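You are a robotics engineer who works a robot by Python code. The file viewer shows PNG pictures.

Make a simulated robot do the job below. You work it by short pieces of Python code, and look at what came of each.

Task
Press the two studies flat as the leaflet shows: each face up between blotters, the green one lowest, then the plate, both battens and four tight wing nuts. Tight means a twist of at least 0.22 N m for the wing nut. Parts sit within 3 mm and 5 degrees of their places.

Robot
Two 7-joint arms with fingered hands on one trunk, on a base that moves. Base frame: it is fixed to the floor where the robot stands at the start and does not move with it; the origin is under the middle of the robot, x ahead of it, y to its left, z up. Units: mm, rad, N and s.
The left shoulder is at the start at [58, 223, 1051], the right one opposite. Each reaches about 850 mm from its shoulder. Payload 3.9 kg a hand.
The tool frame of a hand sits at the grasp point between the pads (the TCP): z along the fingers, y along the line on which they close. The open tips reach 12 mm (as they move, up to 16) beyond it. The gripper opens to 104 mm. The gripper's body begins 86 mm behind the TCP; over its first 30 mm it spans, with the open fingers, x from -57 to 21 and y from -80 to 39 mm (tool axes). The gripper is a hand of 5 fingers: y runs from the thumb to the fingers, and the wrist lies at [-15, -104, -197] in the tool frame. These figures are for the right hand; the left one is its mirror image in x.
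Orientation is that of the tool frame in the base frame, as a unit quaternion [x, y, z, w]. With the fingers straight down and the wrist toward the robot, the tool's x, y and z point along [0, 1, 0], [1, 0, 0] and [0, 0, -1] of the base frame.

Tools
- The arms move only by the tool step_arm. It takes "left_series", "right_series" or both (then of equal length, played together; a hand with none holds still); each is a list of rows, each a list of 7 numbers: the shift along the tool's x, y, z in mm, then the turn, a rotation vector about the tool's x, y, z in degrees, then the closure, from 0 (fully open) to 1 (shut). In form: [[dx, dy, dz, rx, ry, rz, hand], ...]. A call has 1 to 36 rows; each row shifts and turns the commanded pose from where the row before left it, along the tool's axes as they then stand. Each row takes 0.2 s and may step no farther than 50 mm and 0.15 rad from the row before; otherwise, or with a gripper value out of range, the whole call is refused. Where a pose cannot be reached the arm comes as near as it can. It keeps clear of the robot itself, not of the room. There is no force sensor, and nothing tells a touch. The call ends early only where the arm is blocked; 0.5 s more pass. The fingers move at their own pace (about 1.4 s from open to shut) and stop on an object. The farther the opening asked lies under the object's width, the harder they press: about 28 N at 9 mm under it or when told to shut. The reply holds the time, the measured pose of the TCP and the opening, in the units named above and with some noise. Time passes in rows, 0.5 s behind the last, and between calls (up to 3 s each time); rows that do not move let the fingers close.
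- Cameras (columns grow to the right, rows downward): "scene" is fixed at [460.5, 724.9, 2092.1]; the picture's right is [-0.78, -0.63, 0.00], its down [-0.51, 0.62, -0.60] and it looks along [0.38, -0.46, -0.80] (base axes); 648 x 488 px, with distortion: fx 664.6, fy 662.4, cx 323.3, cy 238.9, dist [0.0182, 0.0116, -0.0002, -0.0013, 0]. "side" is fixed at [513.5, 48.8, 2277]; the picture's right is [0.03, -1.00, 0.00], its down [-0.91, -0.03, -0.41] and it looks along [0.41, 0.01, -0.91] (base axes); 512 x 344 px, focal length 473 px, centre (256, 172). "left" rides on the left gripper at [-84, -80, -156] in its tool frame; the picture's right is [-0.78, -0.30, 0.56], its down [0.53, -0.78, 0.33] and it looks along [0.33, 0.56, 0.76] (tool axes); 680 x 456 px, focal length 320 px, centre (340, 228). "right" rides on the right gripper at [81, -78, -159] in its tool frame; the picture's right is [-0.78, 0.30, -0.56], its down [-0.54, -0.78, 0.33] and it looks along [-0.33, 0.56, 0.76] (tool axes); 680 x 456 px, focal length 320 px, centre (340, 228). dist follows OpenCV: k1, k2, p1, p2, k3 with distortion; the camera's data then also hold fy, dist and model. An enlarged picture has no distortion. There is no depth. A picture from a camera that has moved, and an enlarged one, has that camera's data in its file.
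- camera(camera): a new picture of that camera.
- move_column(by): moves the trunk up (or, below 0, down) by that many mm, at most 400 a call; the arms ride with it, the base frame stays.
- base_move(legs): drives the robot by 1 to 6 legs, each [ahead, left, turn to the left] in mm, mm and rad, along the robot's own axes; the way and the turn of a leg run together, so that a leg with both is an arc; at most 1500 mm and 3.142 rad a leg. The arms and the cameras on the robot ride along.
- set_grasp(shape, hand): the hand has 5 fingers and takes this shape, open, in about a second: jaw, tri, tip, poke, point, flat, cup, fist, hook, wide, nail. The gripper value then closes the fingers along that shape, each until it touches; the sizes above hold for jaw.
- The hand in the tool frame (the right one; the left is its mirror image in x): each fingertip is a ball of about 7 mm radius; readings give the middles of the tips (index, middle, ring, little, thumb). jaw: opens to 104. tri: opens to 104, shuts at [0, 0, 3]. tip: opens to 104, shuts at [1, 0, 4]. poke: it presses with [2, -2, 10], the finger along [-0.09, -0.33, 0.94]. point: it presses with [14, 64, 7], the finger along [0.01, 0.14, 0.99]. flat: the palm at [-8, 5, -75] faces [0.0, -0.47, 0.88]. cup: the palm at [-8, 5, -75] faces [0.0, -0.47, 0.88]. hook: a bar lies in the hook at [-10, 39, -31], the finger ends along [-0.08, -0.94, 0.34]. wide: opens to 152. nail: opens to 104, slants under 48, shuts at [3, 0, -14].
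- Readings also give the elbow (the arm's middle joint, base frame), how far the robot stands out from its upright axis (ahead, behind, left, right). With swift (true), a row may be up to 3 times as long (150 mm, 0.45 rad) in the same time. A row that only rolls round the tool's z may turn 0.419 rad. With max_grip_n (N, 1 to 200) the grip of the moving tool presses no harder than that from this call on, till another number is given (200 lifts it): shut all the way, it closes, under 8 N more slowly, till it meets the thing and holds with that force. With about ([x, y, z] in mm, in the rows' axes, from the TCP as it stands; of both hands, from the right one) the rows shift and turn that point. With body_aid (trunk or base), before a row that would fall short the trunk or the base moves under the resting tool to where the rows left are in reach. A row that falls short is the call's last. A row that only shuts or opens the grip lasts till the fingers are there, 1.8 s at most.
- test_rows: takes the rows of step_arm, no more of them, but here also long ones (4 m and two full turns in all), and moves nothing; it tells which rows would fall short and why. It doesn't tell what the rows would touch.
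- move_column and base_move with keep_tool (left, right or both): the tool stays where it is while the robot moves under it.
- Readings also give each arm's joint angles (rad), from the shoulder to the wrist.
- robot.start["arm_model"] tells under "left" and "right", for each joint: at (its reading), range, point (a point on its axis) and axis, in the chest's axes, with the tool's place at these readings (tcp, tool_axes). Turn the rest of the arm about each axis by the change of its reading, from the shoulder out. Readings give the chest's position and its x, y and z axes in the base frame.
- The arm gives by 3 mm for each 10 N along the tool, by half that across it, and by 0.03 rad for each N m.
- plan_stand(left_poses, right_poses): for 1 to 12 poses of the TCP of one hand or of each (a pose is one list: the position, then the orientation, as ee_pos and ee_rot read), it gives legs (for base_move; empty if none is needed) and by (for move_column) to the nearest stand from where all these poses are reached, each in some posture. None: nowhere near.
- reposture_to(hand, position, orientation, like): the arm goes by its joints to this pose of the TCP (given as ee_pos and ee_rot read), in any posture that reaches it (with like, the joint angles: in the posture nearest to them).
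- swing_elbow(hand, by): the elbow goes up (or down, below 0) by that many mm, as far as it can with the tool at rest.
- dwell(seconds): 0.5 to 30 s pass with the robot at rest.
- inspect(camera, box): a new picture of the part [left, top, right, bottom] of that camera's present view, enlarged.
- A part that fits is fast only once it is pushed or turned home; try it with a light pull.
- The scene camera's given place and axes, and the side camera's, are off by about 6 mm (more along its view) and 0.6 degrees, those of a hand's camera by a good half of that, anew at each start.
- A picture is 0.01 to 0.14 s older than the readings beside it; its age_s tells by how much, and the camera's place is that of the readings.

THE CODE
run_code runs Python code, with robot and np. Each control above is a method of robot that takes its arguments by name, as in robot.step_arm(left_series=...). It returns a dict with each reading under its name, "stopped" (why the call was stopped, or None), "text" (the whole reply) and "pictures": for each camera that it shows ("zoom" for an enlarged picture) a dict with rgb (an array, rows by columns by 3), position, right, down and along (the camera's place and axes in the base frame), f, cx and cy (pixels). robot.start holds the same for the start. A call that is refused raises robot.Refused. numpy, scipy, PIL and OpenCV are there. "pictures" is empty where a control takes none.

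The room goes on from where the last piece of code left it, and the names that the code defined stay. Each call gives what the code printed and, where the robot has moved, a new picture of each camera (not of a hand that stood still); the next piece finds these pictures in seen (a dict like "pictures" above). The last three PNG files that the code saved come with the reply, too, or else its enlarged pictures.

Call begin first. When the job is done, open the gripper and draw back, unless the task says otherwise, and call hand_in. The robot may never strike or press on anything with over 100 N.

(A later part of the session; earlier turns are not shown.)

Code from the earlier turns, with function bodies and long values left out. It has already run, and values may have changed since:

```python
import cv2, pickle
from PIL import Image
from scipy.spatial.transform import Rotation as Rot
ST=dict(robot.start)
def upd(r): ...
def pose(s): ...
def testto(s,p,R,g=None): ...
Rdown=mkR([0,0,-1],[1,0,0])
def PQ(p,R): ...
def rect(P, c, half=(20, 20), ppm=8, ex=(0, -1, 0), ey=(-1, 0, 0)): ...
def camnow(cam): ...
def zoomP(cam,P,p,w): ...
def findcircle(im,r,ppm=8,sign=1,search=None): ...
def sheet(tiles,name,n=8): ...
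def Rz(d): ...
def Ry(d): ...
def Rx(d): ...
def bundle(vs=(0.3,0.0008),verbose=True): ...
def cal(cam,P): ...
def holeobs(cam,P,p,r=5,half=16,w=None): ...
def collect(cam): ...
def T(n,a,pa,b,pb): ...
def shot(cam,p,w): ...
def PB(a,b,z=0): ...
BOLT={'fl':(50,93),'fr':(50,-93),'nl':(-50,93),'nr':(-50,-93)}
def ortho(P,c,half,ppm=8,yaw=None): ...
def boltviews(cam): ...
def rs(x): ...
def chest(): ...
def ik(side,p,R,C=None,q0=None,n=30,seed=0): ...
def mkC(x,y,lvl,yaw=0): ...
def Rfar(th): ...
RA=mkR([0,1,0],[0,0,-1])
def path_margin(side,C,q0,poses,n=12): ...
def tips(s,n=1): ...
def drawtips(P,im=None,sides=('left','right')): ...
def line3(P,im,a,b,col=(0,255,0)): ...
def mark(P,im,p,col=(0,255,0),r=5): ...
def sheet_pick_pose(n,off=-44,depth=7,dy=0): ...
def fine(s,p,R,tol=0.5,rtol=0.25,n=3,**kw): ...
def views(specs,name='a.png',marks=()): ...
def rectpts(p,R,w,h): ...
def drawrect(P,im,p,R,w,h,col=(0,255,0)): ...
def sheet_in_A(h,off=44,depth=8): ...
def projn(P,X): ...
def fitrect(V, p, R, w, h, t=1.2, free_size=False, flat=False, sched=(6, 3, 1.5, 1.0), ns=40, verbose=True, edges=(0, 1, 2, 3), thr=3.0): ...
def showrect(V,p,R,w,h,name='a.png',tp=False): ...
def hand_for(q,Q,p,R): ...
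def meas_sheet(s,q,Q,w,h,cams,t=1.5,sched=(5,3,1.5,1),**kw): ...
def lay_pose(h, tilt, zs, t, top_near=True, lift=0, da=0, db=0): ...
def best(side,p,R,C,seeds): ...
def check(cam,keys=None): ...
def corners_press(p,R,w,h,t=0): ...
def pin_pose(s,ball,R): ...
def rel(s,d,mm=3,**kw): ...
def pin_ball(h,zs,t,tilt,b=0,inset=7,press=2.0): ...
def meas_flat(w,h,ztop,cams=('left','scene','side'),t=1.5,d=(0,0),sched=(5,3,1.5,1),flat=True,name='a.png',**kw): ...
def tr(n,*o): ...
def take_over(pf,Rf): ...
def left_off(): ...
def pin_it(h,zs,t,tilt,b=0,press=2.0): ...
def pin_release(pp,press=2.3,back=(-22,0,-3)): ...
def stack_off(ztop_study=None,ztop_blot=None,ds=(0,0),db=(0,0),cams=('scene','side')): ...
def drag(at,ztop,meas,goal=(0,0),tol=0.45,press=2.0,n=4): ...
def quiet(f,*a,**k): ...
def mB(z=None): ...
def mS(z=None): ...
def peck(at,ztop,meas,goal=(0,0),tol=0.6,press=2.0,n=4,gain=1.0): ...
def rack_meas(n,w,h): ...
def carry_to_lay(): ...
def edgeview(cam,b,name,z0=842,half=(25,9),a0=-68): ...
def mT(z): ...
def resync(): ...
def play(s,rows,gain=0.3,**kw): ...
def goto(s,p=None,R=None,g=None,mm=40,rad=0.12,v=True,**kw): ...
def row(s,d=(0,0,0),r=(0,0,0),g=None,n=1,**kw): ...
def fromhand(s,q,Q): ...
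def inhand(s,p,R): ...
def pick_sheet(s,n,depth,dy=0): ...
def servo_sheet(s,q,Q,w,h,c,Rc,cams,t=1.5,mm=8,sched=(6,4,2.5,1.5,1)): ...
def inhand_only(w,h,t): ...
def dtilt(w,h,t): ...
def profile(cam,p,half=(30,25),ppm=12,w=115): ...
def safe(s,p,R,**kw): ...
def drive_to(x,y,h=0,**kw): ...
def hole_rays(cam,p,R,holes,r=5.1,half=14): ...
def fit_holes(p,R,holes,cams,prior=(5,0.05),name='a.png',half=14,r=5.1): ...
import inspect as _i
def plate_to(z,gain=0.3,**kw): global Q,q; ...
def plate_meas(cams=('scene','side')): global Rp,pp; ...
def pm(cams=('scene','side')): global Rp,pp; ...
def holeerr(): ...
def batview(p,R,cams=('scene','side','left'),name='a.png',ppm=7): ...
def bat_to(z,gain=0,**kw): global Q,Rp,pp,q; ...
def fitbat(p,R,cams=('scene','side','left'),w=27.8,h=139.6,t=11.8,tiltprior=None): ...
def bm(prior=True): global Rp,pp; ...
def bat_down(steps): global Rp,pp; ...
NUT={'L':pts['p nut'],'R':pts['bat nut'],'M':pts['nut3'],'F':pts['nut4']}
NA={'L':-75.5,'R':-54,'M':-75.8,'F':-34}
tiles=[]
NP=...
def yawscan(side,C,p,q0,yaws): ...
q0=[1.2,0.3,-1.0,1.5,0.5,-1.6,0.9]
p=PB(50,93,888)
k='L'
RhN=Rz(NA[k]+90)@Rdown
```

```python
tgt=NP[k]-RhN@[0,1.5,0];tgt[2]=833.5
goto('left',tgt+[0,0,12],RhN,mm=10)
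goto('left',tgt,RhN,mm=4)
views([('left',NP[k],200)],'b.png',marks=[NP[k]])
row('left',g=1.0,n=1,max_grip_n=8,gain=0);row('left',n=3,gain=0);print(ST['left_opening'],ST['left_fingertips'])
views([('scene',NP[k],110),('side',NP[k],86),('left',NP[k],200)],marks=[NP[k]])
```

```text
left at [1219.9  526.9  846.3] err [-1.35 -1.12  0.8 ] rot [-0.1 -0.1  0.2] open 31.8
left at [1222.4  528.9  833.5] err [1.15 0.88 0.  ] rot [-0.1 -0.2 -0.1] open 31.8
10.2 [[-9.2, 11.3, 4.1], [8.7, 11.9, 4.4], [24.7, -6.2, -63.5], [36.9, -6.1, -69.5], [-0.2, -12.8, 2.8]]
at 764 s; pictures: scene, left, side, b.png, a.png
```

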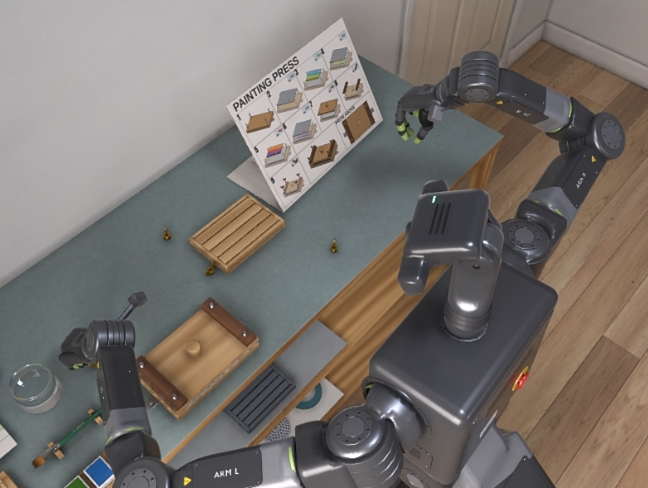

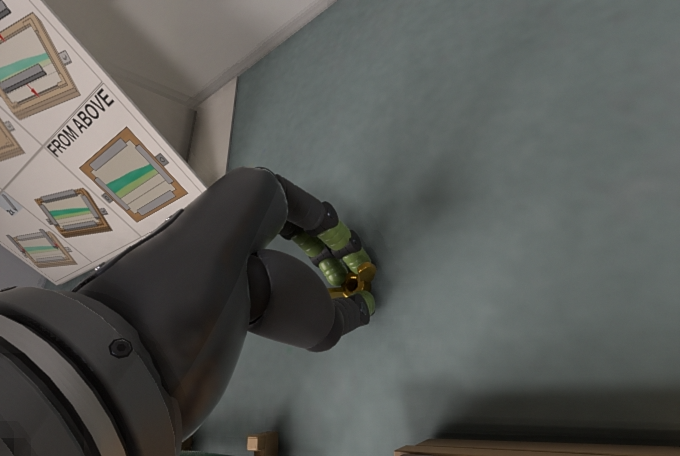

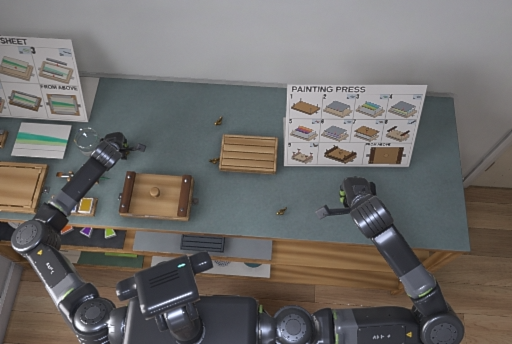

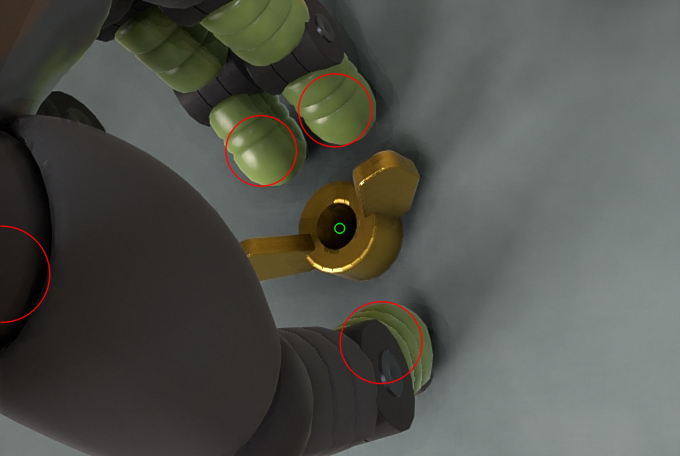

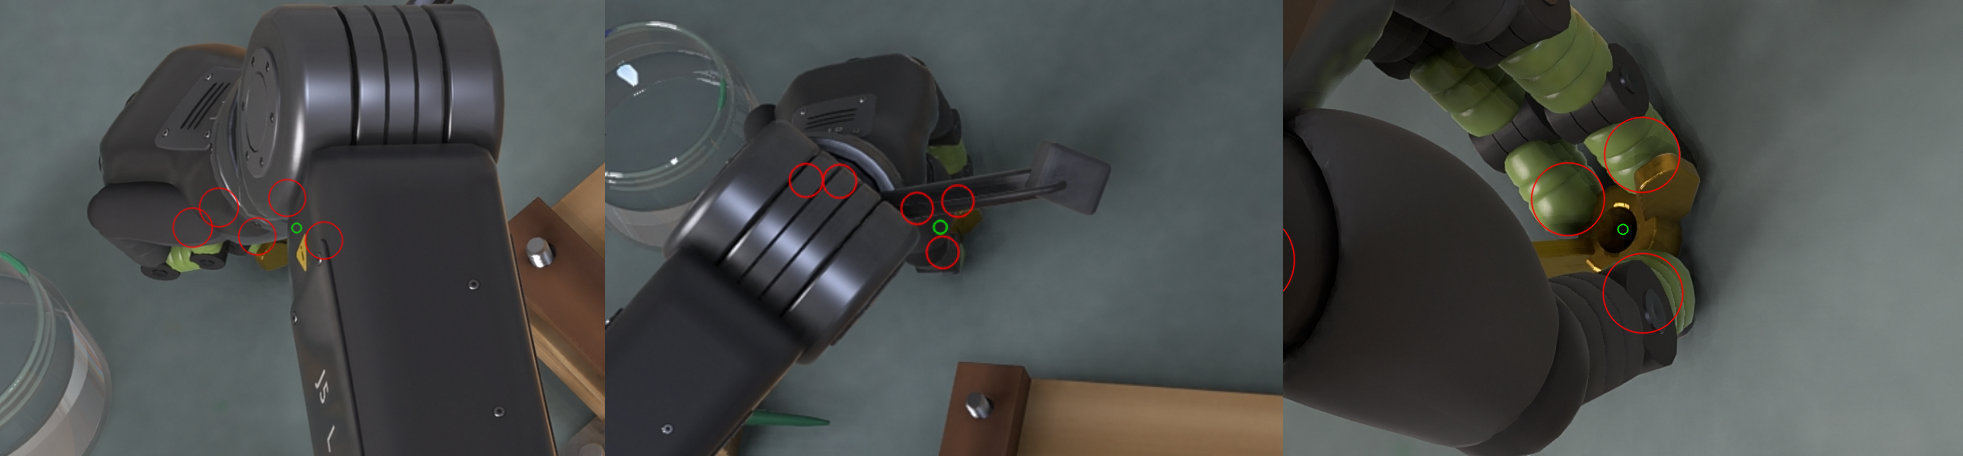

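```python
WP=np.array([(5.9,0),(11.9,10.9),(17.5,11.2),(19.4,9),(19.4,1.5),(11.7,-7.3),(8,-7.3)])
def nut_lines():
    L=[];th=np.linspace(0,2*np.pi,41)
    for r,z in ((4.3,0),(8,0),(8,-8.5)): L.append(np.column_stack([r*np.cos(th),r*np.sin(th),np.full(41,z)]))
    for s in (1,-1):
        for y in (1.65,-1.65): L.append(np.column_stack([s*WP[:,0],np.full(len(WP),y),WP[:,1]]))
    return L
def bolt_lines(b):
    th=np.linspace(0,2*np.pi,41);c=PB(*b,0)
    return [np.column_stack([c[0]+r*np.cos(th),c[1]+r*np.sin(th),np.full(41,z)]) for r,z in ((3.2,882.1),(4,881.2),(4,871.7))]
def nutview(cams,p,R,name='a.png',b=None,W={'scene':110,'side':86,'left':115,'right':115},crop=42,size=520,gain=1.6,draw=True):
    ims=[]
    for c in cams:
        a=shot(c,p,W[c])
        if a is None: continue
        u,z=projn(a,p);u=np.array(u).reshape(2);hs=crop*a['f']/float(np.ravel(z)[0])*0.75;s=size/(2*hs)
        M=np.array([[s,0,size/2-s*(u[0]-0.5)],[0,s,size/2-s*(u[1]-0.5)]])
        im=cv2.warpAffine(a['rgb'],M,(size,size),flags=cv2.INTER_CUBIC);im=(255*np.clip(im/255.*gain,0,1)**0.85).astype(np.uint8)
        def dr(X,col):
            v=(projn(a,X)[0]-u)*s+size/2;cv2.polylines(im,[(v*16).astype(np.int32)],False,col,1,cv2.LINE_AA,4)
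        if draw:
            for l in nut_lines(): dr(p+l@R.T,(0,255,255))
            if b is not None:
                for l in bolt_lines(b): dr(l,(255,0,255))
        cv2.putText(im,c,(2,14),0,0.5,(255,255,0),1);ims.append(im)
    Image.fromarray(np.hstack(ims)).save(name)
q,Q=inhand('left',NP[k],Rz(NA[k]))
row('left',d=(0,0,24),n=3);print(ST['left_opening'],ST['left_fingertips'])
p0,R0=pose('left');nutview(['left','side','scene'],p0+R0@q,R0@Q);print(q)
```

```text
10.2 [[-9.2, 11.3, 4.1], [8.7, 11.9, 4.4], [24.8, -5.7, -65.3], [36.4, -5.9, -69.6], [-0.2, -12.8, 2.8]]
[-0.16  1.1   3.5 ]
at 765 s; pictures: scene, left, side, a.png
```

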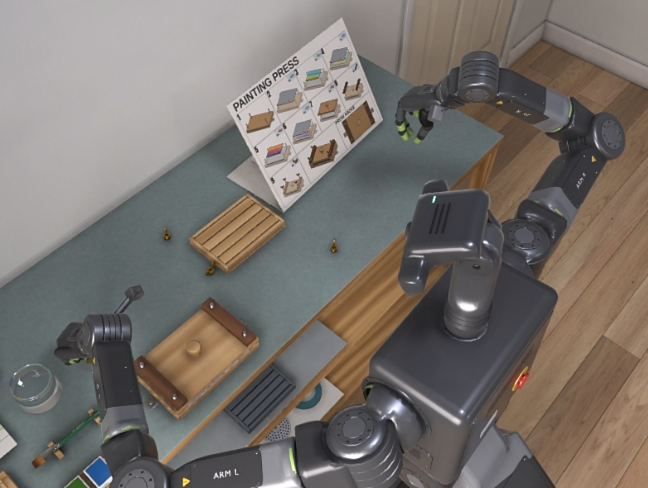

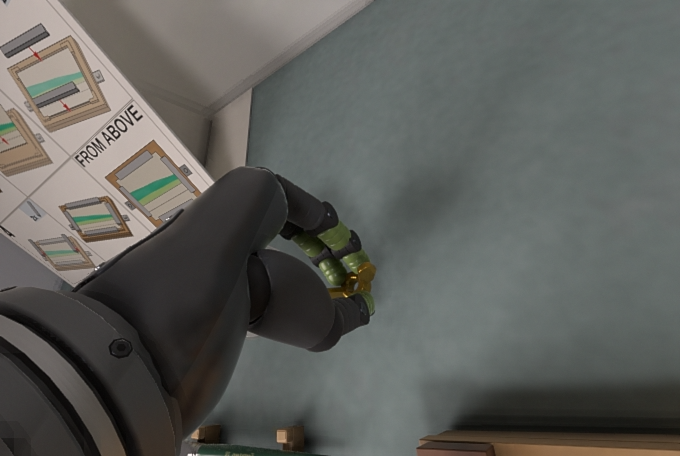

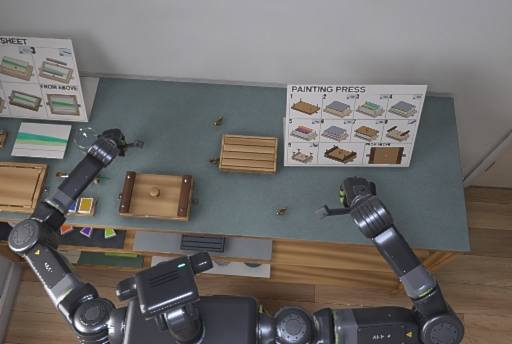

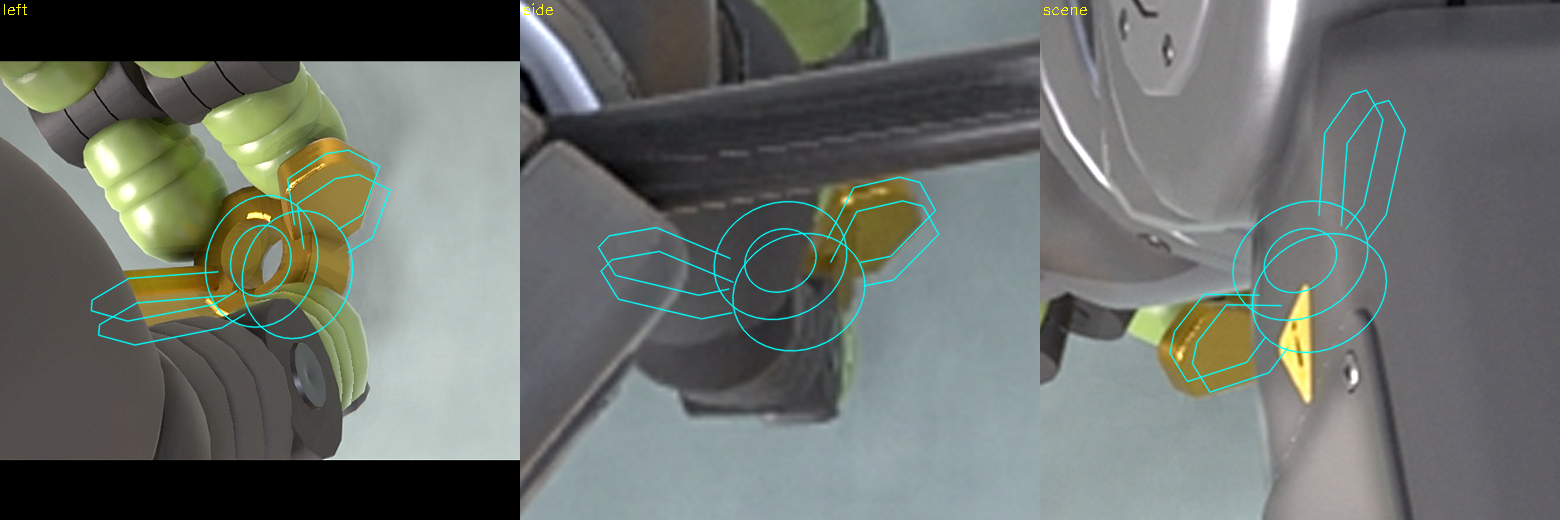

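```python
safe('left',np.array([1150,500,960.]),RhN,mm=25)
r=upd(robot.move_column(by=110));resync();print(ST['chest position'],pose('left')[0],pose('right')[0],ST['trunk travel left (down, up)'],ST['left_opening'])
for nm,R in (('RA',RA),('RA-20',Rz(-20)@RA),('RA-40',Rz(-40)@RA),('RA-20 tilt',Rz(-20)@Rx(-25)@RA)):
    print(nm,path_margin('right',chest(),ST['right_joint angles'],[(np.array([950,0,1100.]),Rz(30)@Rdown),(np.array([1000,150,1000.]),R),(np.array([1030,240,930.]),R)]))
```

```text
left at [1150.8  500.5  959.9] err [ 0.8  0.5 -0.1] rot [-0.1 -0.1 -0.1] open 10.2
[571.9, 201.1, 1254.2] [1150.6  499.1 1070.2] [ 950.5 -167.1 1229.2] [-369.0, 23.0] 10.4
RA [(0.1, [1.0, 1.1, -0.7, 2.4, -1.9, 1.4, -2.5], [740.0, -315.0, 1183.0]), (0.17, [0.6, 0.7, -0.7, 1.9, -1.5, 1.2, -0.9], [754.0, -235.0, 1050.0]), (0.65, [0.6, 0.5, -0.8, 1.6, -1.7, 1.1, -1.0], [787.0, -156.0, 1013.0])]
RA-20 [(0.1, [1.0, 1.1, -0.7, 2.4, -1.9, 1.4, -2.5], [740.0, -315.0, 1183.0]), (0.16, [0.4, 0.8, -0.6, 2.1, -1.9, 1.0, -0.4], [715.0, -244.0, 1036.0]), (0.41, [0.4, 0.5, -0.8, 1.8, -2.1, 0.9, -0.4], [745.0, -160.0, 989.0])]
RA-40 [(0.1, [1.0, 1.1, -0.7, 2.4, -1.9, 1.4, -2.5], [740.0, -315.0, 1183.0]), (0.15, [0.2, 0.6, -0.6, 2.3, -2.5, 1.1, 0.0], [679.0, -204.0, 990.0]), (0.16, [0.2, 0.3, -0.7, 2.0, -2.7, 1.0, -0.0], [696.0, -118.0, 952.0])]
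RA-20 tilt [(0.1, [1.0, 1.1, -0.7, 2.4, -1.9, 1.4, -2.5], [740.0, -315.0, 1183.0]), (0.13, [0.6, 0.6, -0.7, 2.1, -2.1, 1.6, -0.2], [787.0, -191.0, 1036.0]), (0.4, [0.6, 0.3, -0.9, 1.8, -2.3, 1.5, -0.2], [806.0, -116.0, 1008.0])]
at 769 s; pictures: scene, right, left, side
```

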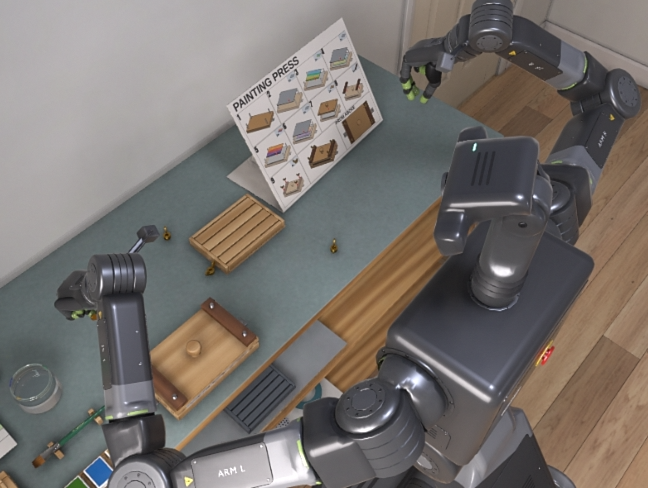

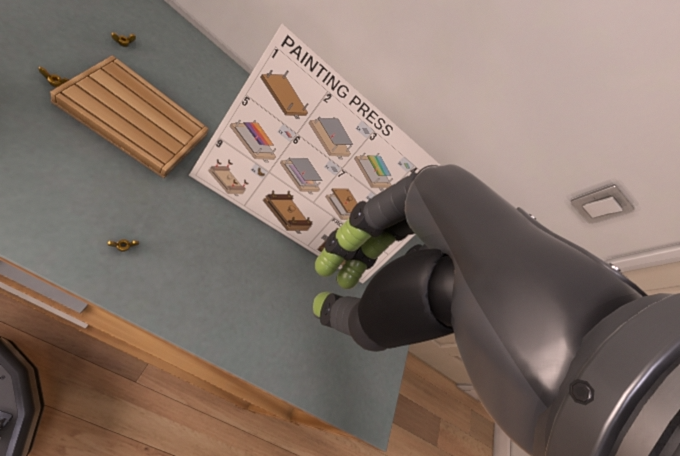

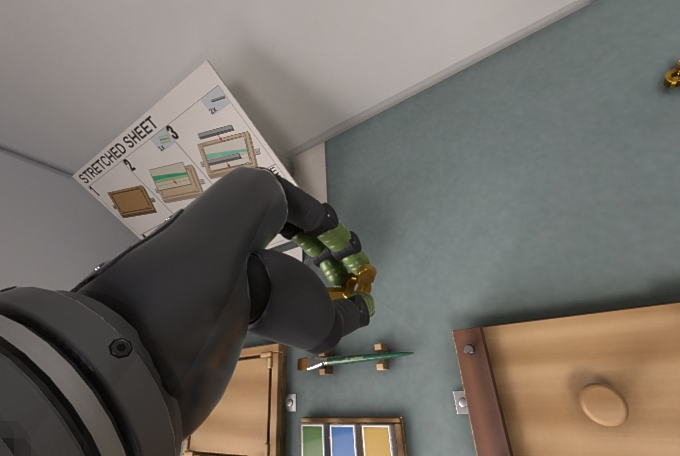

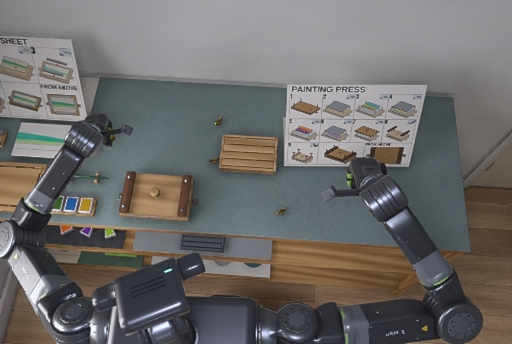

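```python
safe('right',np.array([990,-80,1130.]),Rz(10)@Rdown)
safe('right',np.array([1000,120,1020.]),RA,mm=30,rad=0.1)
safe('right',np.array([1035,225,925.]),RA,mm=30)
bk='fl';bp=PB(*BOLT[bk],882.1)
Y0=45
q=np.array([0,2.2,3.5])
RhS=Rz(Y0)@Rdown
safe('left',bp+[0,0,70],RhS,mm=25,rad=0.08)
safe('left',bp+[0,0,8.5+15]-RhS@q,RhS,mm=12)
print(ST['left_joint angles'],ST["left joints allow a turn about the tool's z of"],ST['left_opening'])
p0,R0=pose('left');nutview(['left','right','side','scene'],p0+R0@q,R0@Q,b=BOLT[bk],size=480)
```

```text
right at [ 988.8  -77.7 1131.1] err [-1.2  2.3  1.1] rot [ 0.1 -0.2  0.1] open 6.4
right at [ 999.6  121.5 1020.2] err [-0.4  1.5  0.2] rot [0.  0.2 0.2] open 6.4
right at [1035.3  223.5  925.8] err [ 0.3 -1.5  0.8] rot [-0.3  0.  -0.2] open 6.4
left at [1118.4  485.8  952.1] err [-0.78 -0.1   0.  ] rot [-0.   0.3  0.2] open 10.4
left at [1117.8  485.   908.6] err [ 0.18  0.65 -0.5 ] rot [0.1 0.3 0.2] open 10.4
[0.754, 0.658, -0.869, 1.693, 0.316, -1.691, 1.438] [3.316, -1.92] 10.4
at 782 s; pictures: scene, right, left, side, a.png
```

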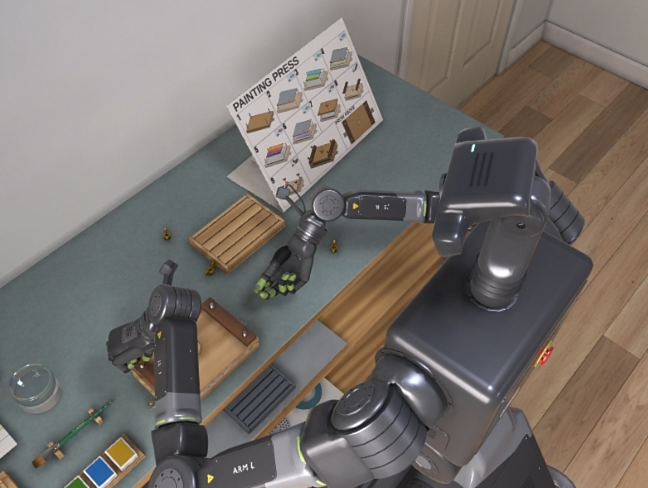

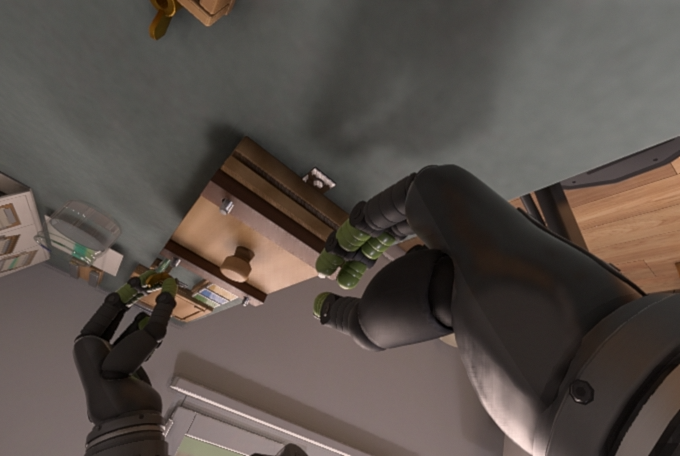

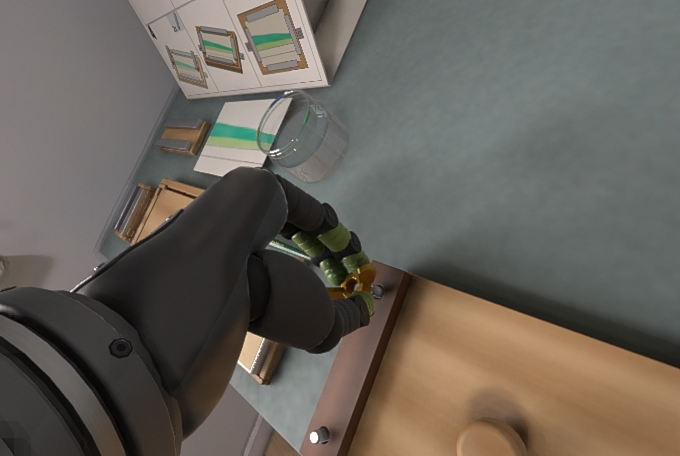

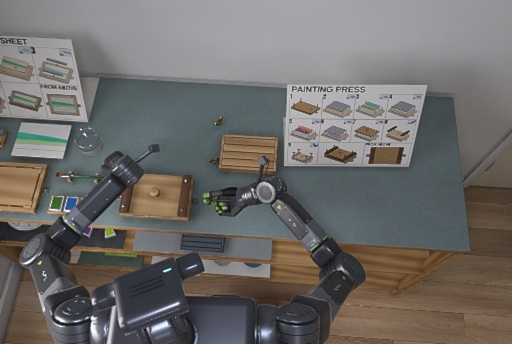

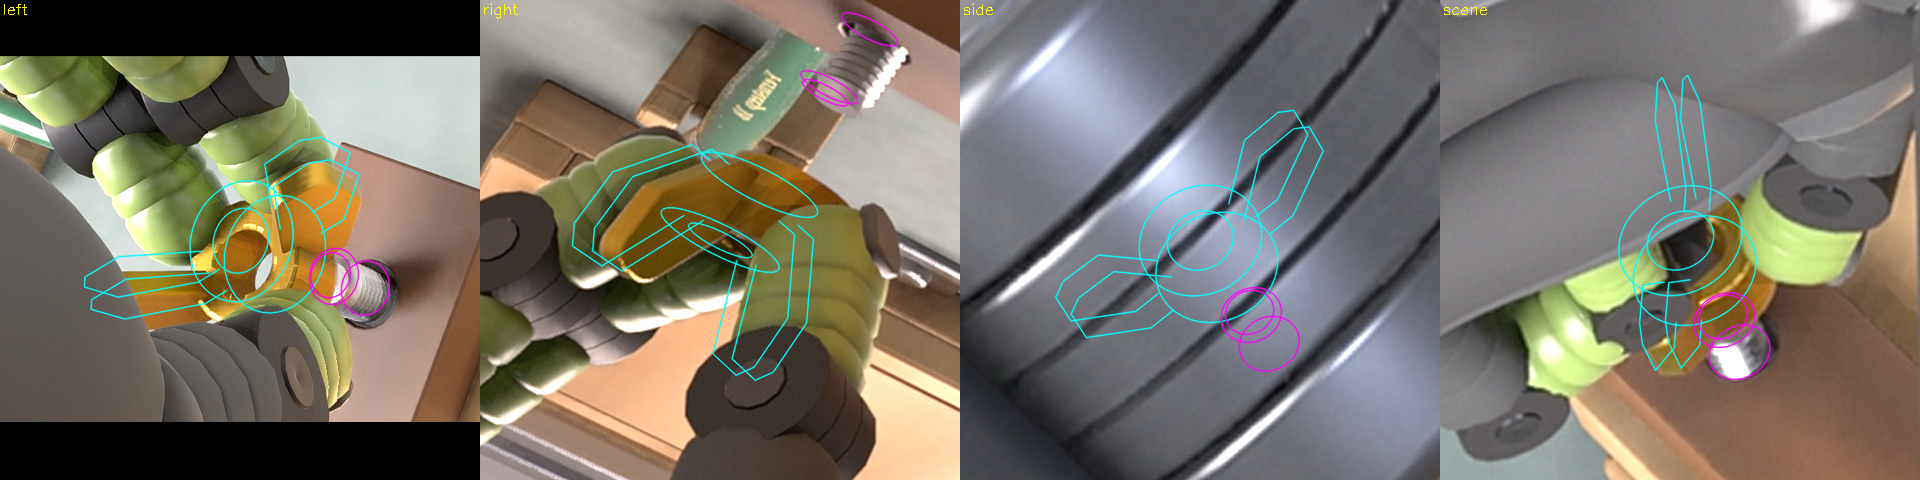

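```python
from scipy.optimize import minimize
WZ={'scene':110,'side':86,'left':135,'right':115}
def vcam(c,p,half=30,ppm=8):
    a=shot(c,p,WZ[c])
    if a is None: return None
    d=p-a['position'];D=np.linalg.norm(d);d/=D;ex=np.cross(d,[0,0,1]);ex/=np.linalg.norm(ex);ey=np.cross(d,ex)
    im=rect(a,p,(half,half),ppm,ex=ex,ey=ey)
    return dict(c=c,im=im,o=a['position'],d=d,ex=ex,ey=ey,f=D*ppm,n=half*ppm,ppm=ppm)
def vproj(v,X):
    Y=np.atleast_2d(X)-v['o'];z=Y@v['d'];return np.column_stack([v['n']+v['f']*(Y@v['ex'])/z,v['n']+v['f']*(Y@v['ey'])/z])
def brassw(im):
    g=cv2.GaussianBlur(im.astype(np.float32),(0,0),0.8);R,G,B=g[...,0]+1,g[...,1]+1,g[...,2]+1
    ye=(G-B)/G;gr=G/R;v=g.max(2)
    br=np.clip((ye-0.50)/0.14,0,1)*np.clip((0.97-gr)/0.05,0,1)*np.clip((gr-0.5)/0.06,0,1)*np.clip((v-14)/10,0,1)
    green=(gr>0.97)&(ye>0.2);dark=(v<75)&(ye<0.3)&(gr>0.8);spec=v>235
    w=np.where(green|dark,-0.12,-1.0);w[spec|(v<18)]=0
    return br*1.0+(1-br)*w
_th=np.linspace(0,2*np.pi,28,endpoint=False)
def _circ(r,z): return np.column_stack([r*np.cos(_th),r*np.sin(_th),np.full(len(_th),z)])
NPARTS=[np.vstack([_circ(8,-0.3),_circ(7.6,0),_circ(8,-8.2),_circ(7.6,-8.5)])]+[np.vstack([np.column_stack([s*WP[:,0],np.full(len(WP),y),WP[:,1]]) for y in(1.6,-1.6)]) for s in(1,-1)]
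def nmask(v,p,R):
    m=np.zeros(v['im'].shape[:2],np.uint8)
    for i,X in enumerate(NPARTS):
        u=vproj(v,p+X@R.T).astype(np.float32);h=cv2.convexHull(u);cv2.fillConvexPoly(m,(h*16).round().astype(np.int32),255,cv2.LINE_AA,4)
        if i==0:
            a_,b_=[vproj(v,p+_circ(4.3,z)@R.T).astype(np.float32) for z in(0,-8.5)]
            ar,I=cv2.intersectConvexConvex(a_,b_)
            if ar>1: cv2.fillConvexPoly(m,(I*16).round().astype(np.int32),0,cv2.LINE_AA,4)
    return m
def fitnut(V,p,R,free=(0,1,2,3,4,5),prior=(4,0.3),camsig=0.7):
    Ws=[brassw(v['im']).astype(np.float32) for v in V];hand=[i for i,v in enumerate(V) if v['c'] in('left','right')] if len(V)>1 else []
    free=list(free);sc=np.array([1,1,1,.06,.06,.06])
    def un(y):
        x=np.zeros(6);x[free]=y[:len(free)]*sc[free];return p+x[:3],Rot.from_rotvec(x[3:]).as_matrix()@R,x
    def cost(y,Wb):
        P,RR,x=un(y);c=(x[:3]**2).sum()/prior[0]**2+(x[3:]**2).sum()/prior[1]**2
        for i,v in enumerate(V):
            off=v.get('off',np.zeros(3))
            if i in hand and 'off' not in v:
                o=y[len(free)+2*hand.index(i):][:2];off=v['ex']*o[0]+v['ey']*o[1];c+=(o**2).sum()/camsig**2
            c-=float((nmask(v,P+off,RR).astype(np.float32)*Wb[i]).sum())/255/v['ppm']**2
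        return c
    y=np.zeros(len(free)+2*len(hand))
    for sg in (6,2,0.7):
        Wb=[cv2.GaussianBlur(w,(0,0),sg) for w in Ws]
        f=minimize(cost,y,args=(Wb,),method='BFGS',options=dict(eps=0.12,maxiter=25),jac=lambda y,Wb:np.array([(cost(y+0.15*e,Wb)-cost(y-0.15*e,Wb))/0.3 for e in np.eye(len(y))]));y=f.x
    P,RR,x=un(y)
    for i,v in enumerate(V):
        v['o2']=v.get('off',np.zeros(3))
        if i in hand and 'off' not in v: o=y[len(free)+2*hand.index(i):][:2];v['o2']=v['ex']*o[0]+v['ey']*o[1]
    return P,RR,-f.fun
def vshow(V,p,R,b=None,name='a.png',mask=False,gain=1.5,extra=()):
    t=[]
    for v in V:
        im=(255*np.clip(v['im']/255.*gain,0,1)**0.85).astype(np.uint8);o2=v.get('o2',np.zeros(3))
        if p is not None:
            for l in nut_lines(): cv2.polylines(im,[(vproj(v,p+o2+l@R.T)*16).astype(np.int32)],False,(0,255,255),1,cv2.LINE_AA,4)
        if b is not None:
            for l in bolt_lines(b): cv2.polylines(im,[(vproj(v,l+o2)*16).astype(np.int32)],False,(255,0,255),1,cv2.LINE_AA,4)
        cv2.putText(im,v['c'],(2,14),0,0.5,(255,255,0),1);t.append(im)
    if mask: t+=[np.repeat((brassw(v['im'])*127+128).astype(np.uint8)[...,None],3,2) for v in V]
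    sheet(t,name,len(V))
p_,R_=p0+R0@q,R0@Q
V=[vcam(c,p_) for c in('left','right','scene')]
import time;t0=time.time()
pn,Rn,s=fitnut(V,p_,R_);print(time.time()-t0,s,pn-bp,'axis tilt',np.degrees(Rn[:2,2]),'in hand',R0.T@(pn-p0),[v['o2'].round(1) for v in V],ST['left_fingertips'])
vshow(V,pn,Rn,BOLT[bk],mask=True)
```

```text
8.522398471832275 399.07226401314284 [-2.28 -0.35 21.7 ] axis tilt [-5.74 -1.15] in hand [ 1.   -0.23  4.81] [array([-0. ,  0.1,  0.1]), array([0.6, 0. , 0.2]), array([0., 0., 0.])] [[-7.7, 10.3, 3.3], [8.7, 11.9, 4.4], [24.8, -5.7, -65.3], [36.4, -5.9, -69.6], [0.5, -13.3, 3.6]]
at 782 s; pictures: a.png
```

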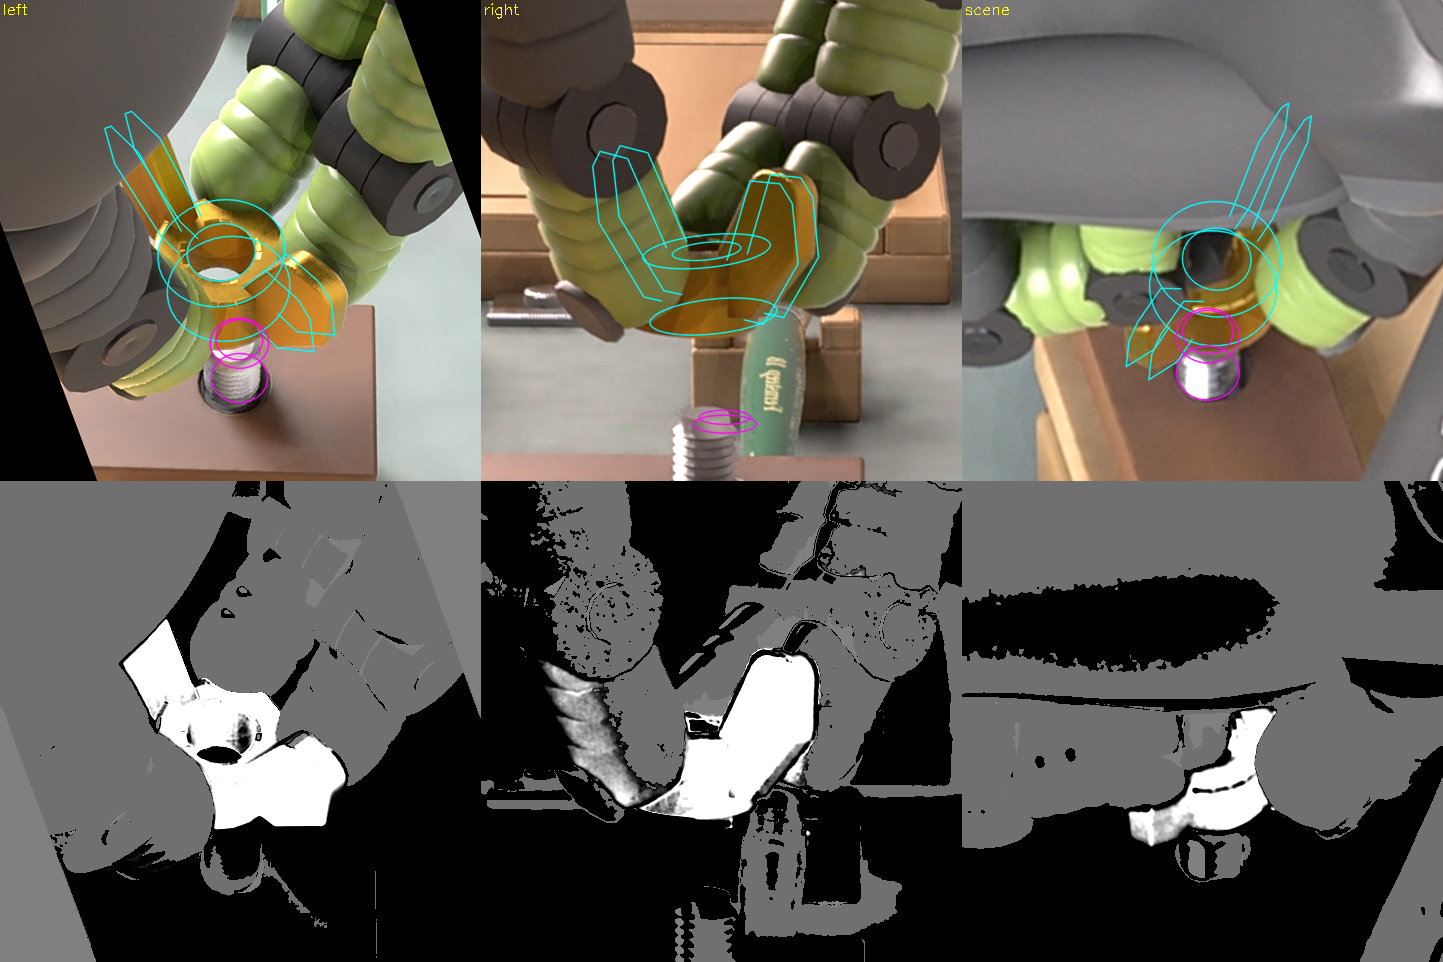

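```python
def brassw(im,c='scene'):
    g=cv2.GaussianBlur(im.astype(np.float32),(0,0),0.8);R,G,B=g[...,0]+1,g[...,1]+1,g[...,2]+1
    ye=(G-B)/G;gr=G/R;v=g.max(2);th={'right':0.80,'left':0.93}.get(c,0.95)
    br=np.clip((ye-0.50)/0.14,0,1)*np.clip((th-gr)/0.05,0,1)*np.clip((gr-0.45)/0.06,0,1)*np.clip((v-14)/10,0,1)
    green=(gr>th-0.03)&(ye>0.2);dark=(v<95)&(ye<0.3)&(gr>0.7);spec=v>235
    w=np.where(green|dark,-0.12,-1.0);w[spec|(v<18)]=0
    return br*1.0+(1-br)*w
exec(_i.getsource(fitnut).replace("brassw(v['im'])","brassw(v['im'],v['c'])").replace('def fitnut','def fitnut2'))
exec(_i.getsource(vshow).replace("brassw(v['im'])","brassw(v['im'],v['c'])").replace('def vshow','def vshow2'))
fitnut=fitnut2;vshow=vshow2
V=[vcam(c,bp+[0,0,10]) for c in('left','right','scene')]
v=V[1];v['off']=v['ex']*(-2.0)+v['ey']*(-0.3)
pn,Rn,s=fitnut(V,pn+[1,0,0],R0@Q);print(s,pn-bp,'axis tilt',np.degrees(Rn[:2,2]),'in hand',R0.T@(pn-p0),[v['o2'].round(1) for v in V])
vshow(V,pn,Rn,BOLT[bk],mask=True)
```

```text
512.2730327861099 [-1.19  0.24 20.55] axis tilt [-1.87  4.11] in hand [0.64 0.96 5.95] [array([-0.8,  0.2,  0.1]), array([-2. ,  0.1,  0.3]), array([0., 0., 0.])]
at 782 s; pictures: a.png
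```

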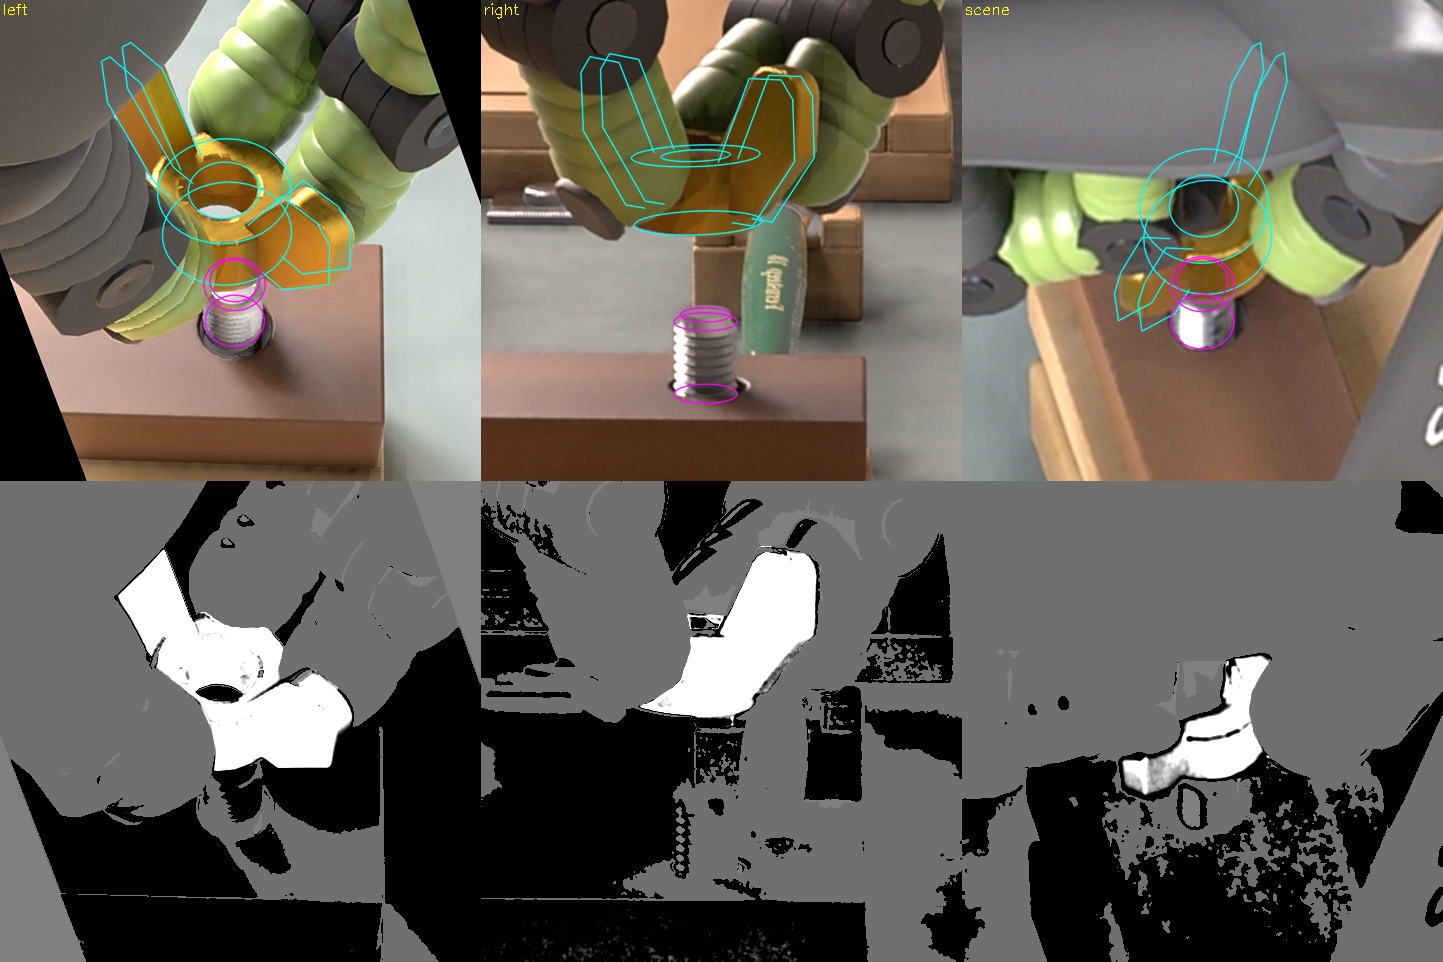

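```python
def cem(cost,y,sig,n=40,it=30,seed=0):
    rg=np.random.default_rng(seed);d=len(y);C=np.diag(np.array(sig,float)**2);mu=n//4;w=np.log(mu+.5)-np.log(np.arange(1,mu+1));w/=w.sum()
    for i in range(it):
        Y=rg.multivariate_normal(y,C,n);c=np.array([cost(x) for x in Y]);E=Y[np.argsort(c)[:mu]];D=E-y
        y=w@E;C=0.62*C+0.38*(D.T*w)@D
    return y,cost(y)
def fitnut(V,p,R,free=(0,1,2,3,4,5),prior=(4,0.3),camsig=0.7,it=40,occ=-0.04,sig=1.0):
    Ws=[]
    for v in V:
        w=brassw(v['im'],v['c']).astype(np.float32);w[np.abs(w+0.12)<1e-3]=occ;w[w<-0.2]*=0.6;Ws.append(w)
    hand=[i for i,v in enumerate(V) if v['c'] in('left','right') and 'off' not in v] if len(V)>1 else []
    free=list(free);sc=np.array([1,1,1,.06,.06,.06])
    def un(y):
        x=np.zeros(6);x[free]=y[:len(free)]*sc[free];return p+x[:3],Rot.from_rotvec(x[3:]).as_matrix()@R,x
    def offs(y,i):
        v=V[i]
        if i in hand: o=y[len(free)+2*hand.index(i):][:2];return v['ex']*o[0]+v['ey']*o[1]
        return v.get('off',np.zeros(3))
    def cost(y):
        P,RR,x=un(y);c=(x[:3]**2).sum()/prior[0]**2+(x[3:]**2).sum()/prior[1]**2+(y[len(free):]**2).sum()/camsig**2
        for i,v in enumerate(V): c-=cv2.mean(Ws[i],(nmask(v,P+offs(y,i),RR)>127).view(np.uint8))[0]*0 if False else float(cv2.multiply(nmask(v,P+offs(y,i),RR),Ws[i],dtype=cv2.CV_32F).sum())/255/v['ppm']**2
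        return c
    y,c=cem(cost,np.zeros(len(free)+2*len(hand)),[sig]*len(free)+[0.5]*2*len(hand),it=it)
    P,RR,x=un(y)
    for i,v in enumerate(V): v['o2']=offs(y,i)
    return P,RR,-c
t0=time.time()
pn,Rn,s=fitnut(V,pn,R0@Q);print(time.time()-t0,s,pn-bp,'axis tilt',np.degrees(Rn[:2,2]),'in hand',R0.T@(pn-p0),[v['o2'].round(1) for v in V])
vshow(V,pn,Rn,BOLT[bk])
```

```text
49.11846375465393 573.6624456251873 [-1.43  0.32 20.58] axis tilt [-0.16  4.95] in hand [0.87 0.84 5.93] [array([-0.5,  0.1,  0. ]), array([-2. ,  0.1,  0.3]), array([0., 0., 0.])]
at 782 s; pictures: a.png
```

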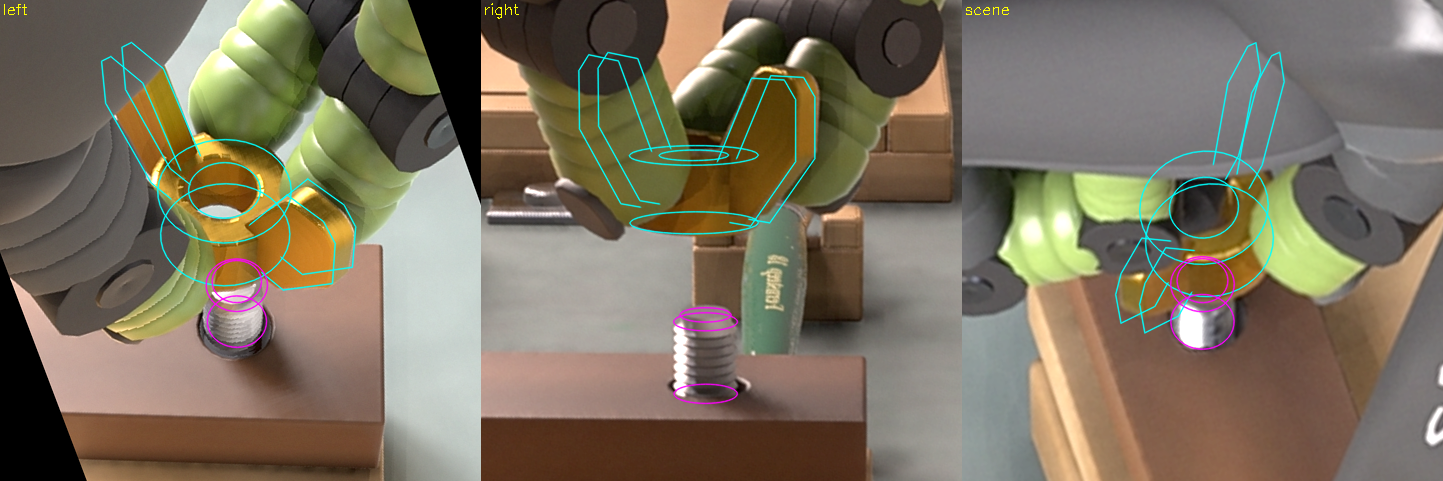

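```python
V2=[vcam(c,NP[kk],half=24,ppm=10) for kk,c in(('F','scene'),('F','side'),('R','scene'),('R','side'))]
t=[]
for v,kk in zip(V2,'FFRR'):
    im=(255*np.clip(v['im']/255.*1.5,0,1)**0.85).astype(np.uint8)
    for l in nut_lines(): cv2.polylines(im,[(vproj(v,NP[kk]+l@Rz(NA[kk]).T)*16).astype(np.int32)],False,(0,255,255),1,cv2.LINE_AA,4)
    t.append(im)
sheet(t,'b.png',4)
```

```text
at 782 s; pictures: b.png
```

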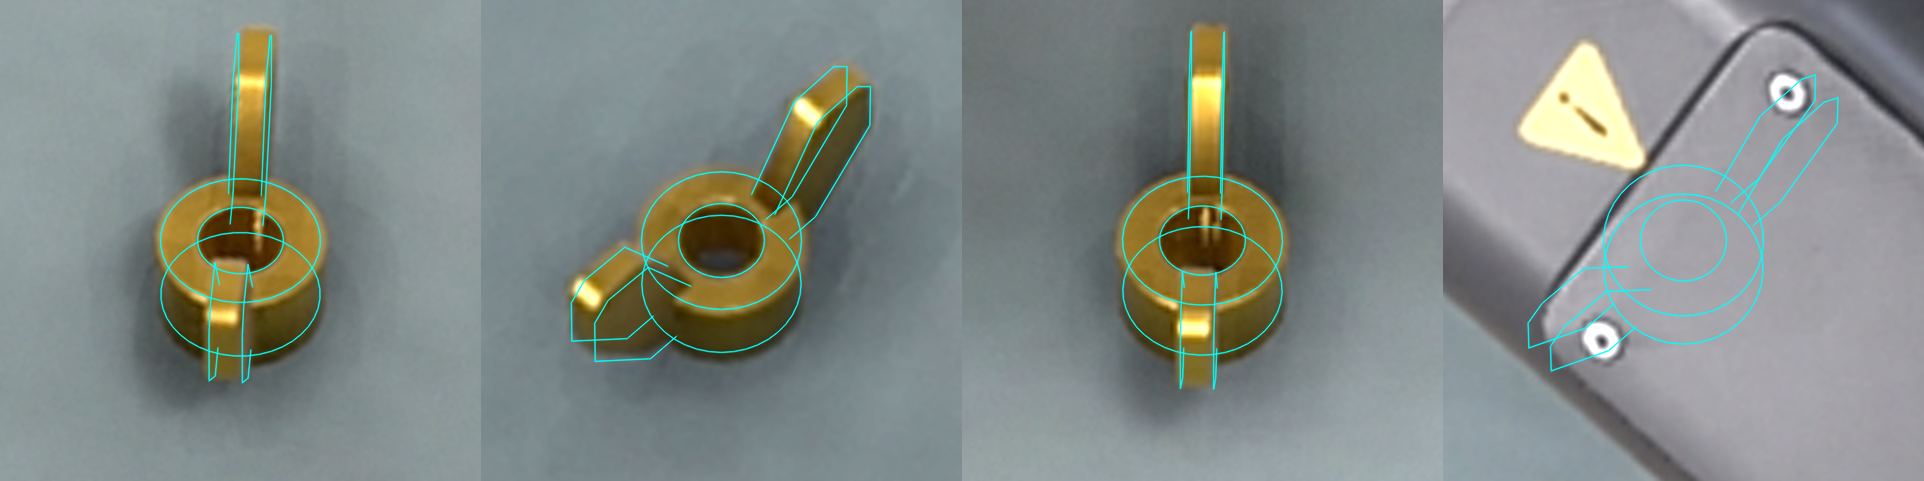

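```python
cv2.setNumThreads(1)
HR,HH,WT=8.45,9.1,1.72
WP=np.array([(5.9,0),(11.8,11.2),(17.5,11.6),(19.6,9.2),(19.6,1.5),(11.7,-7.3),(8,-7.3)])
NPARTS=[np.vstack([_circ(HR,-0.3),_circ(HR-.3,0),_circ(HR,-HH+.3),_circ(HR-.3,-HH)])]+[np.vstack([np.column_stack([s*WP[:,0],np.full(len(WP),y),WP[:,1]]) for y in(WT,-WT)]) for s in(1,-1)]
HOLE=[_circ(4.3,0),_circ(4.3,-HH)];NALL=np.vstack(NPARTS+HOLE);NIX=np.cumsum([0]+[len(x) for x in NPARTS+HOLE])
def nut_lines():
    L=[];th=np.linspace(0,2*np.pi,41)
    for r,z in ((4.3,0),(HR,0),(HR,-HH)): L.append(np.column_stack([r*np.cos(th),r*np.sin(th),np.full(41,z)]))
    for s in (1,-1):
        for y in (WT,-WT): L.append(np.column_stack([s*WP[:,0],np.full(len(WP),y),WP[:,1]]))
    return L
def nscore(v,p,R,W):
    U=vproj(v,p+NALL@R.T).astype(np.float32);lo=np.maximum(np.floor(U.min(0))-2,0).astype(int);hi=np.minimum(np.ceil(U.max(0))+3,W.shape[0]).astype(int)
    if (hi<=lo).any(): return 0.
    U-=lo;m=np.zeros((hi[1]-lo[1],hi[0]-lo[0]),np.uint8)
    for i in range(3):
        cv2.fillConvexPoly(m,(cv2.convexHull(U[NIX[i]:NIX[i+1]])*16).round().astype(np.int32),1,8,4)
        if i==0:
            ar,I=cv2.intersectConvexConvex(U[NIX[3]:NIX[4]],U[NIX[4]:NIX[5]])
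            if ar>1: cv2.fillConvexPoly(m,(I*16).round().astype(np.int32),0,8,4)
    return cv2.mean(W[lo[1]:hi[1],lo[0]:hi[0]],m)[0]*cv2.countNonZero(m)/v['ppm']**2
def fitnut(V,p,R,free=(0,1,2,3,4,5),prior=(4,0.3),camsig=0.7,it=35,occ=-0.04,sig=1.0):
    Ws=[]
    for v in V:
        w=brassw(v['im'],v['c']).astype(np.float32);w[np.abs(w+0.12)<1e-3]=occ;w[w<-0.2]*=0.6;Ws.append(cv2.GaussianBlur(w,(0,0),1.0))
    hand=[i for i,v in enumerate(V) if v['c'] in('left','right') and 'off' not in v] if len(V)>1 else []
    free=list(free);sc=np.array([1,1,1,.06,.06,.06])
    def un(y):
        x=np.zeros(6);x[free]=y[:len(free)]*sc[free];return p+x[:3],cv2.Rodrigues(x[3:])[0]@R,x
    def offs(y,i):
        v=V[i]
        if i in hand: o=y[len(free)+2*hand.index(i):][:2];return v['ex']*o[0]+v['ey']*o[1]
        return v.get('off',np.zeros(3))
    def cost(y):
        P,RR,x=un(y);c=(x[:3]**2).sum()/prior[0]**2+(x[3:]**2).sum()/prior[1]**2+(y[len(free):]**2).sum()/camsig**2
        return c-sum(nscore(v,P+offs(y,i),RR,Ws[i]) for i,v in enumerate(V))
    y,c=cem(cost,np.zeros(len(free)+2*len(hand)),[sig]*len(free)+[0.5]*2*len(hand),it=it)
    P,RR,x=un(y)
    for i,v in enumerate(V): v['o2']=offs(y,i)
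    return P,RR,-c
t0=time.time()
pn,Rn,s=fitnut(V,pn,R0@Q);print(time.time()-t0,s,pn-bp,'axis tilt',np.degrees(Rn[:2,2]),'in hand',R0.T@(pn-p0),[v['o2'].round(1) for v in V])
vshow(V,pn,Rn,BOLT[bk])
```

```text
1.4972071647644043 580.9093033355632 [-1.43  0.28 21.45] axis tilt [-0.35  1.87] in hand [0.84 0.81 5.05] [array([-0.9, -0.1, -0.1]), array([-2. ,  0.1,  0.3]), array([0., 0., 0.])]
at 782 s; pictures: a.png
```

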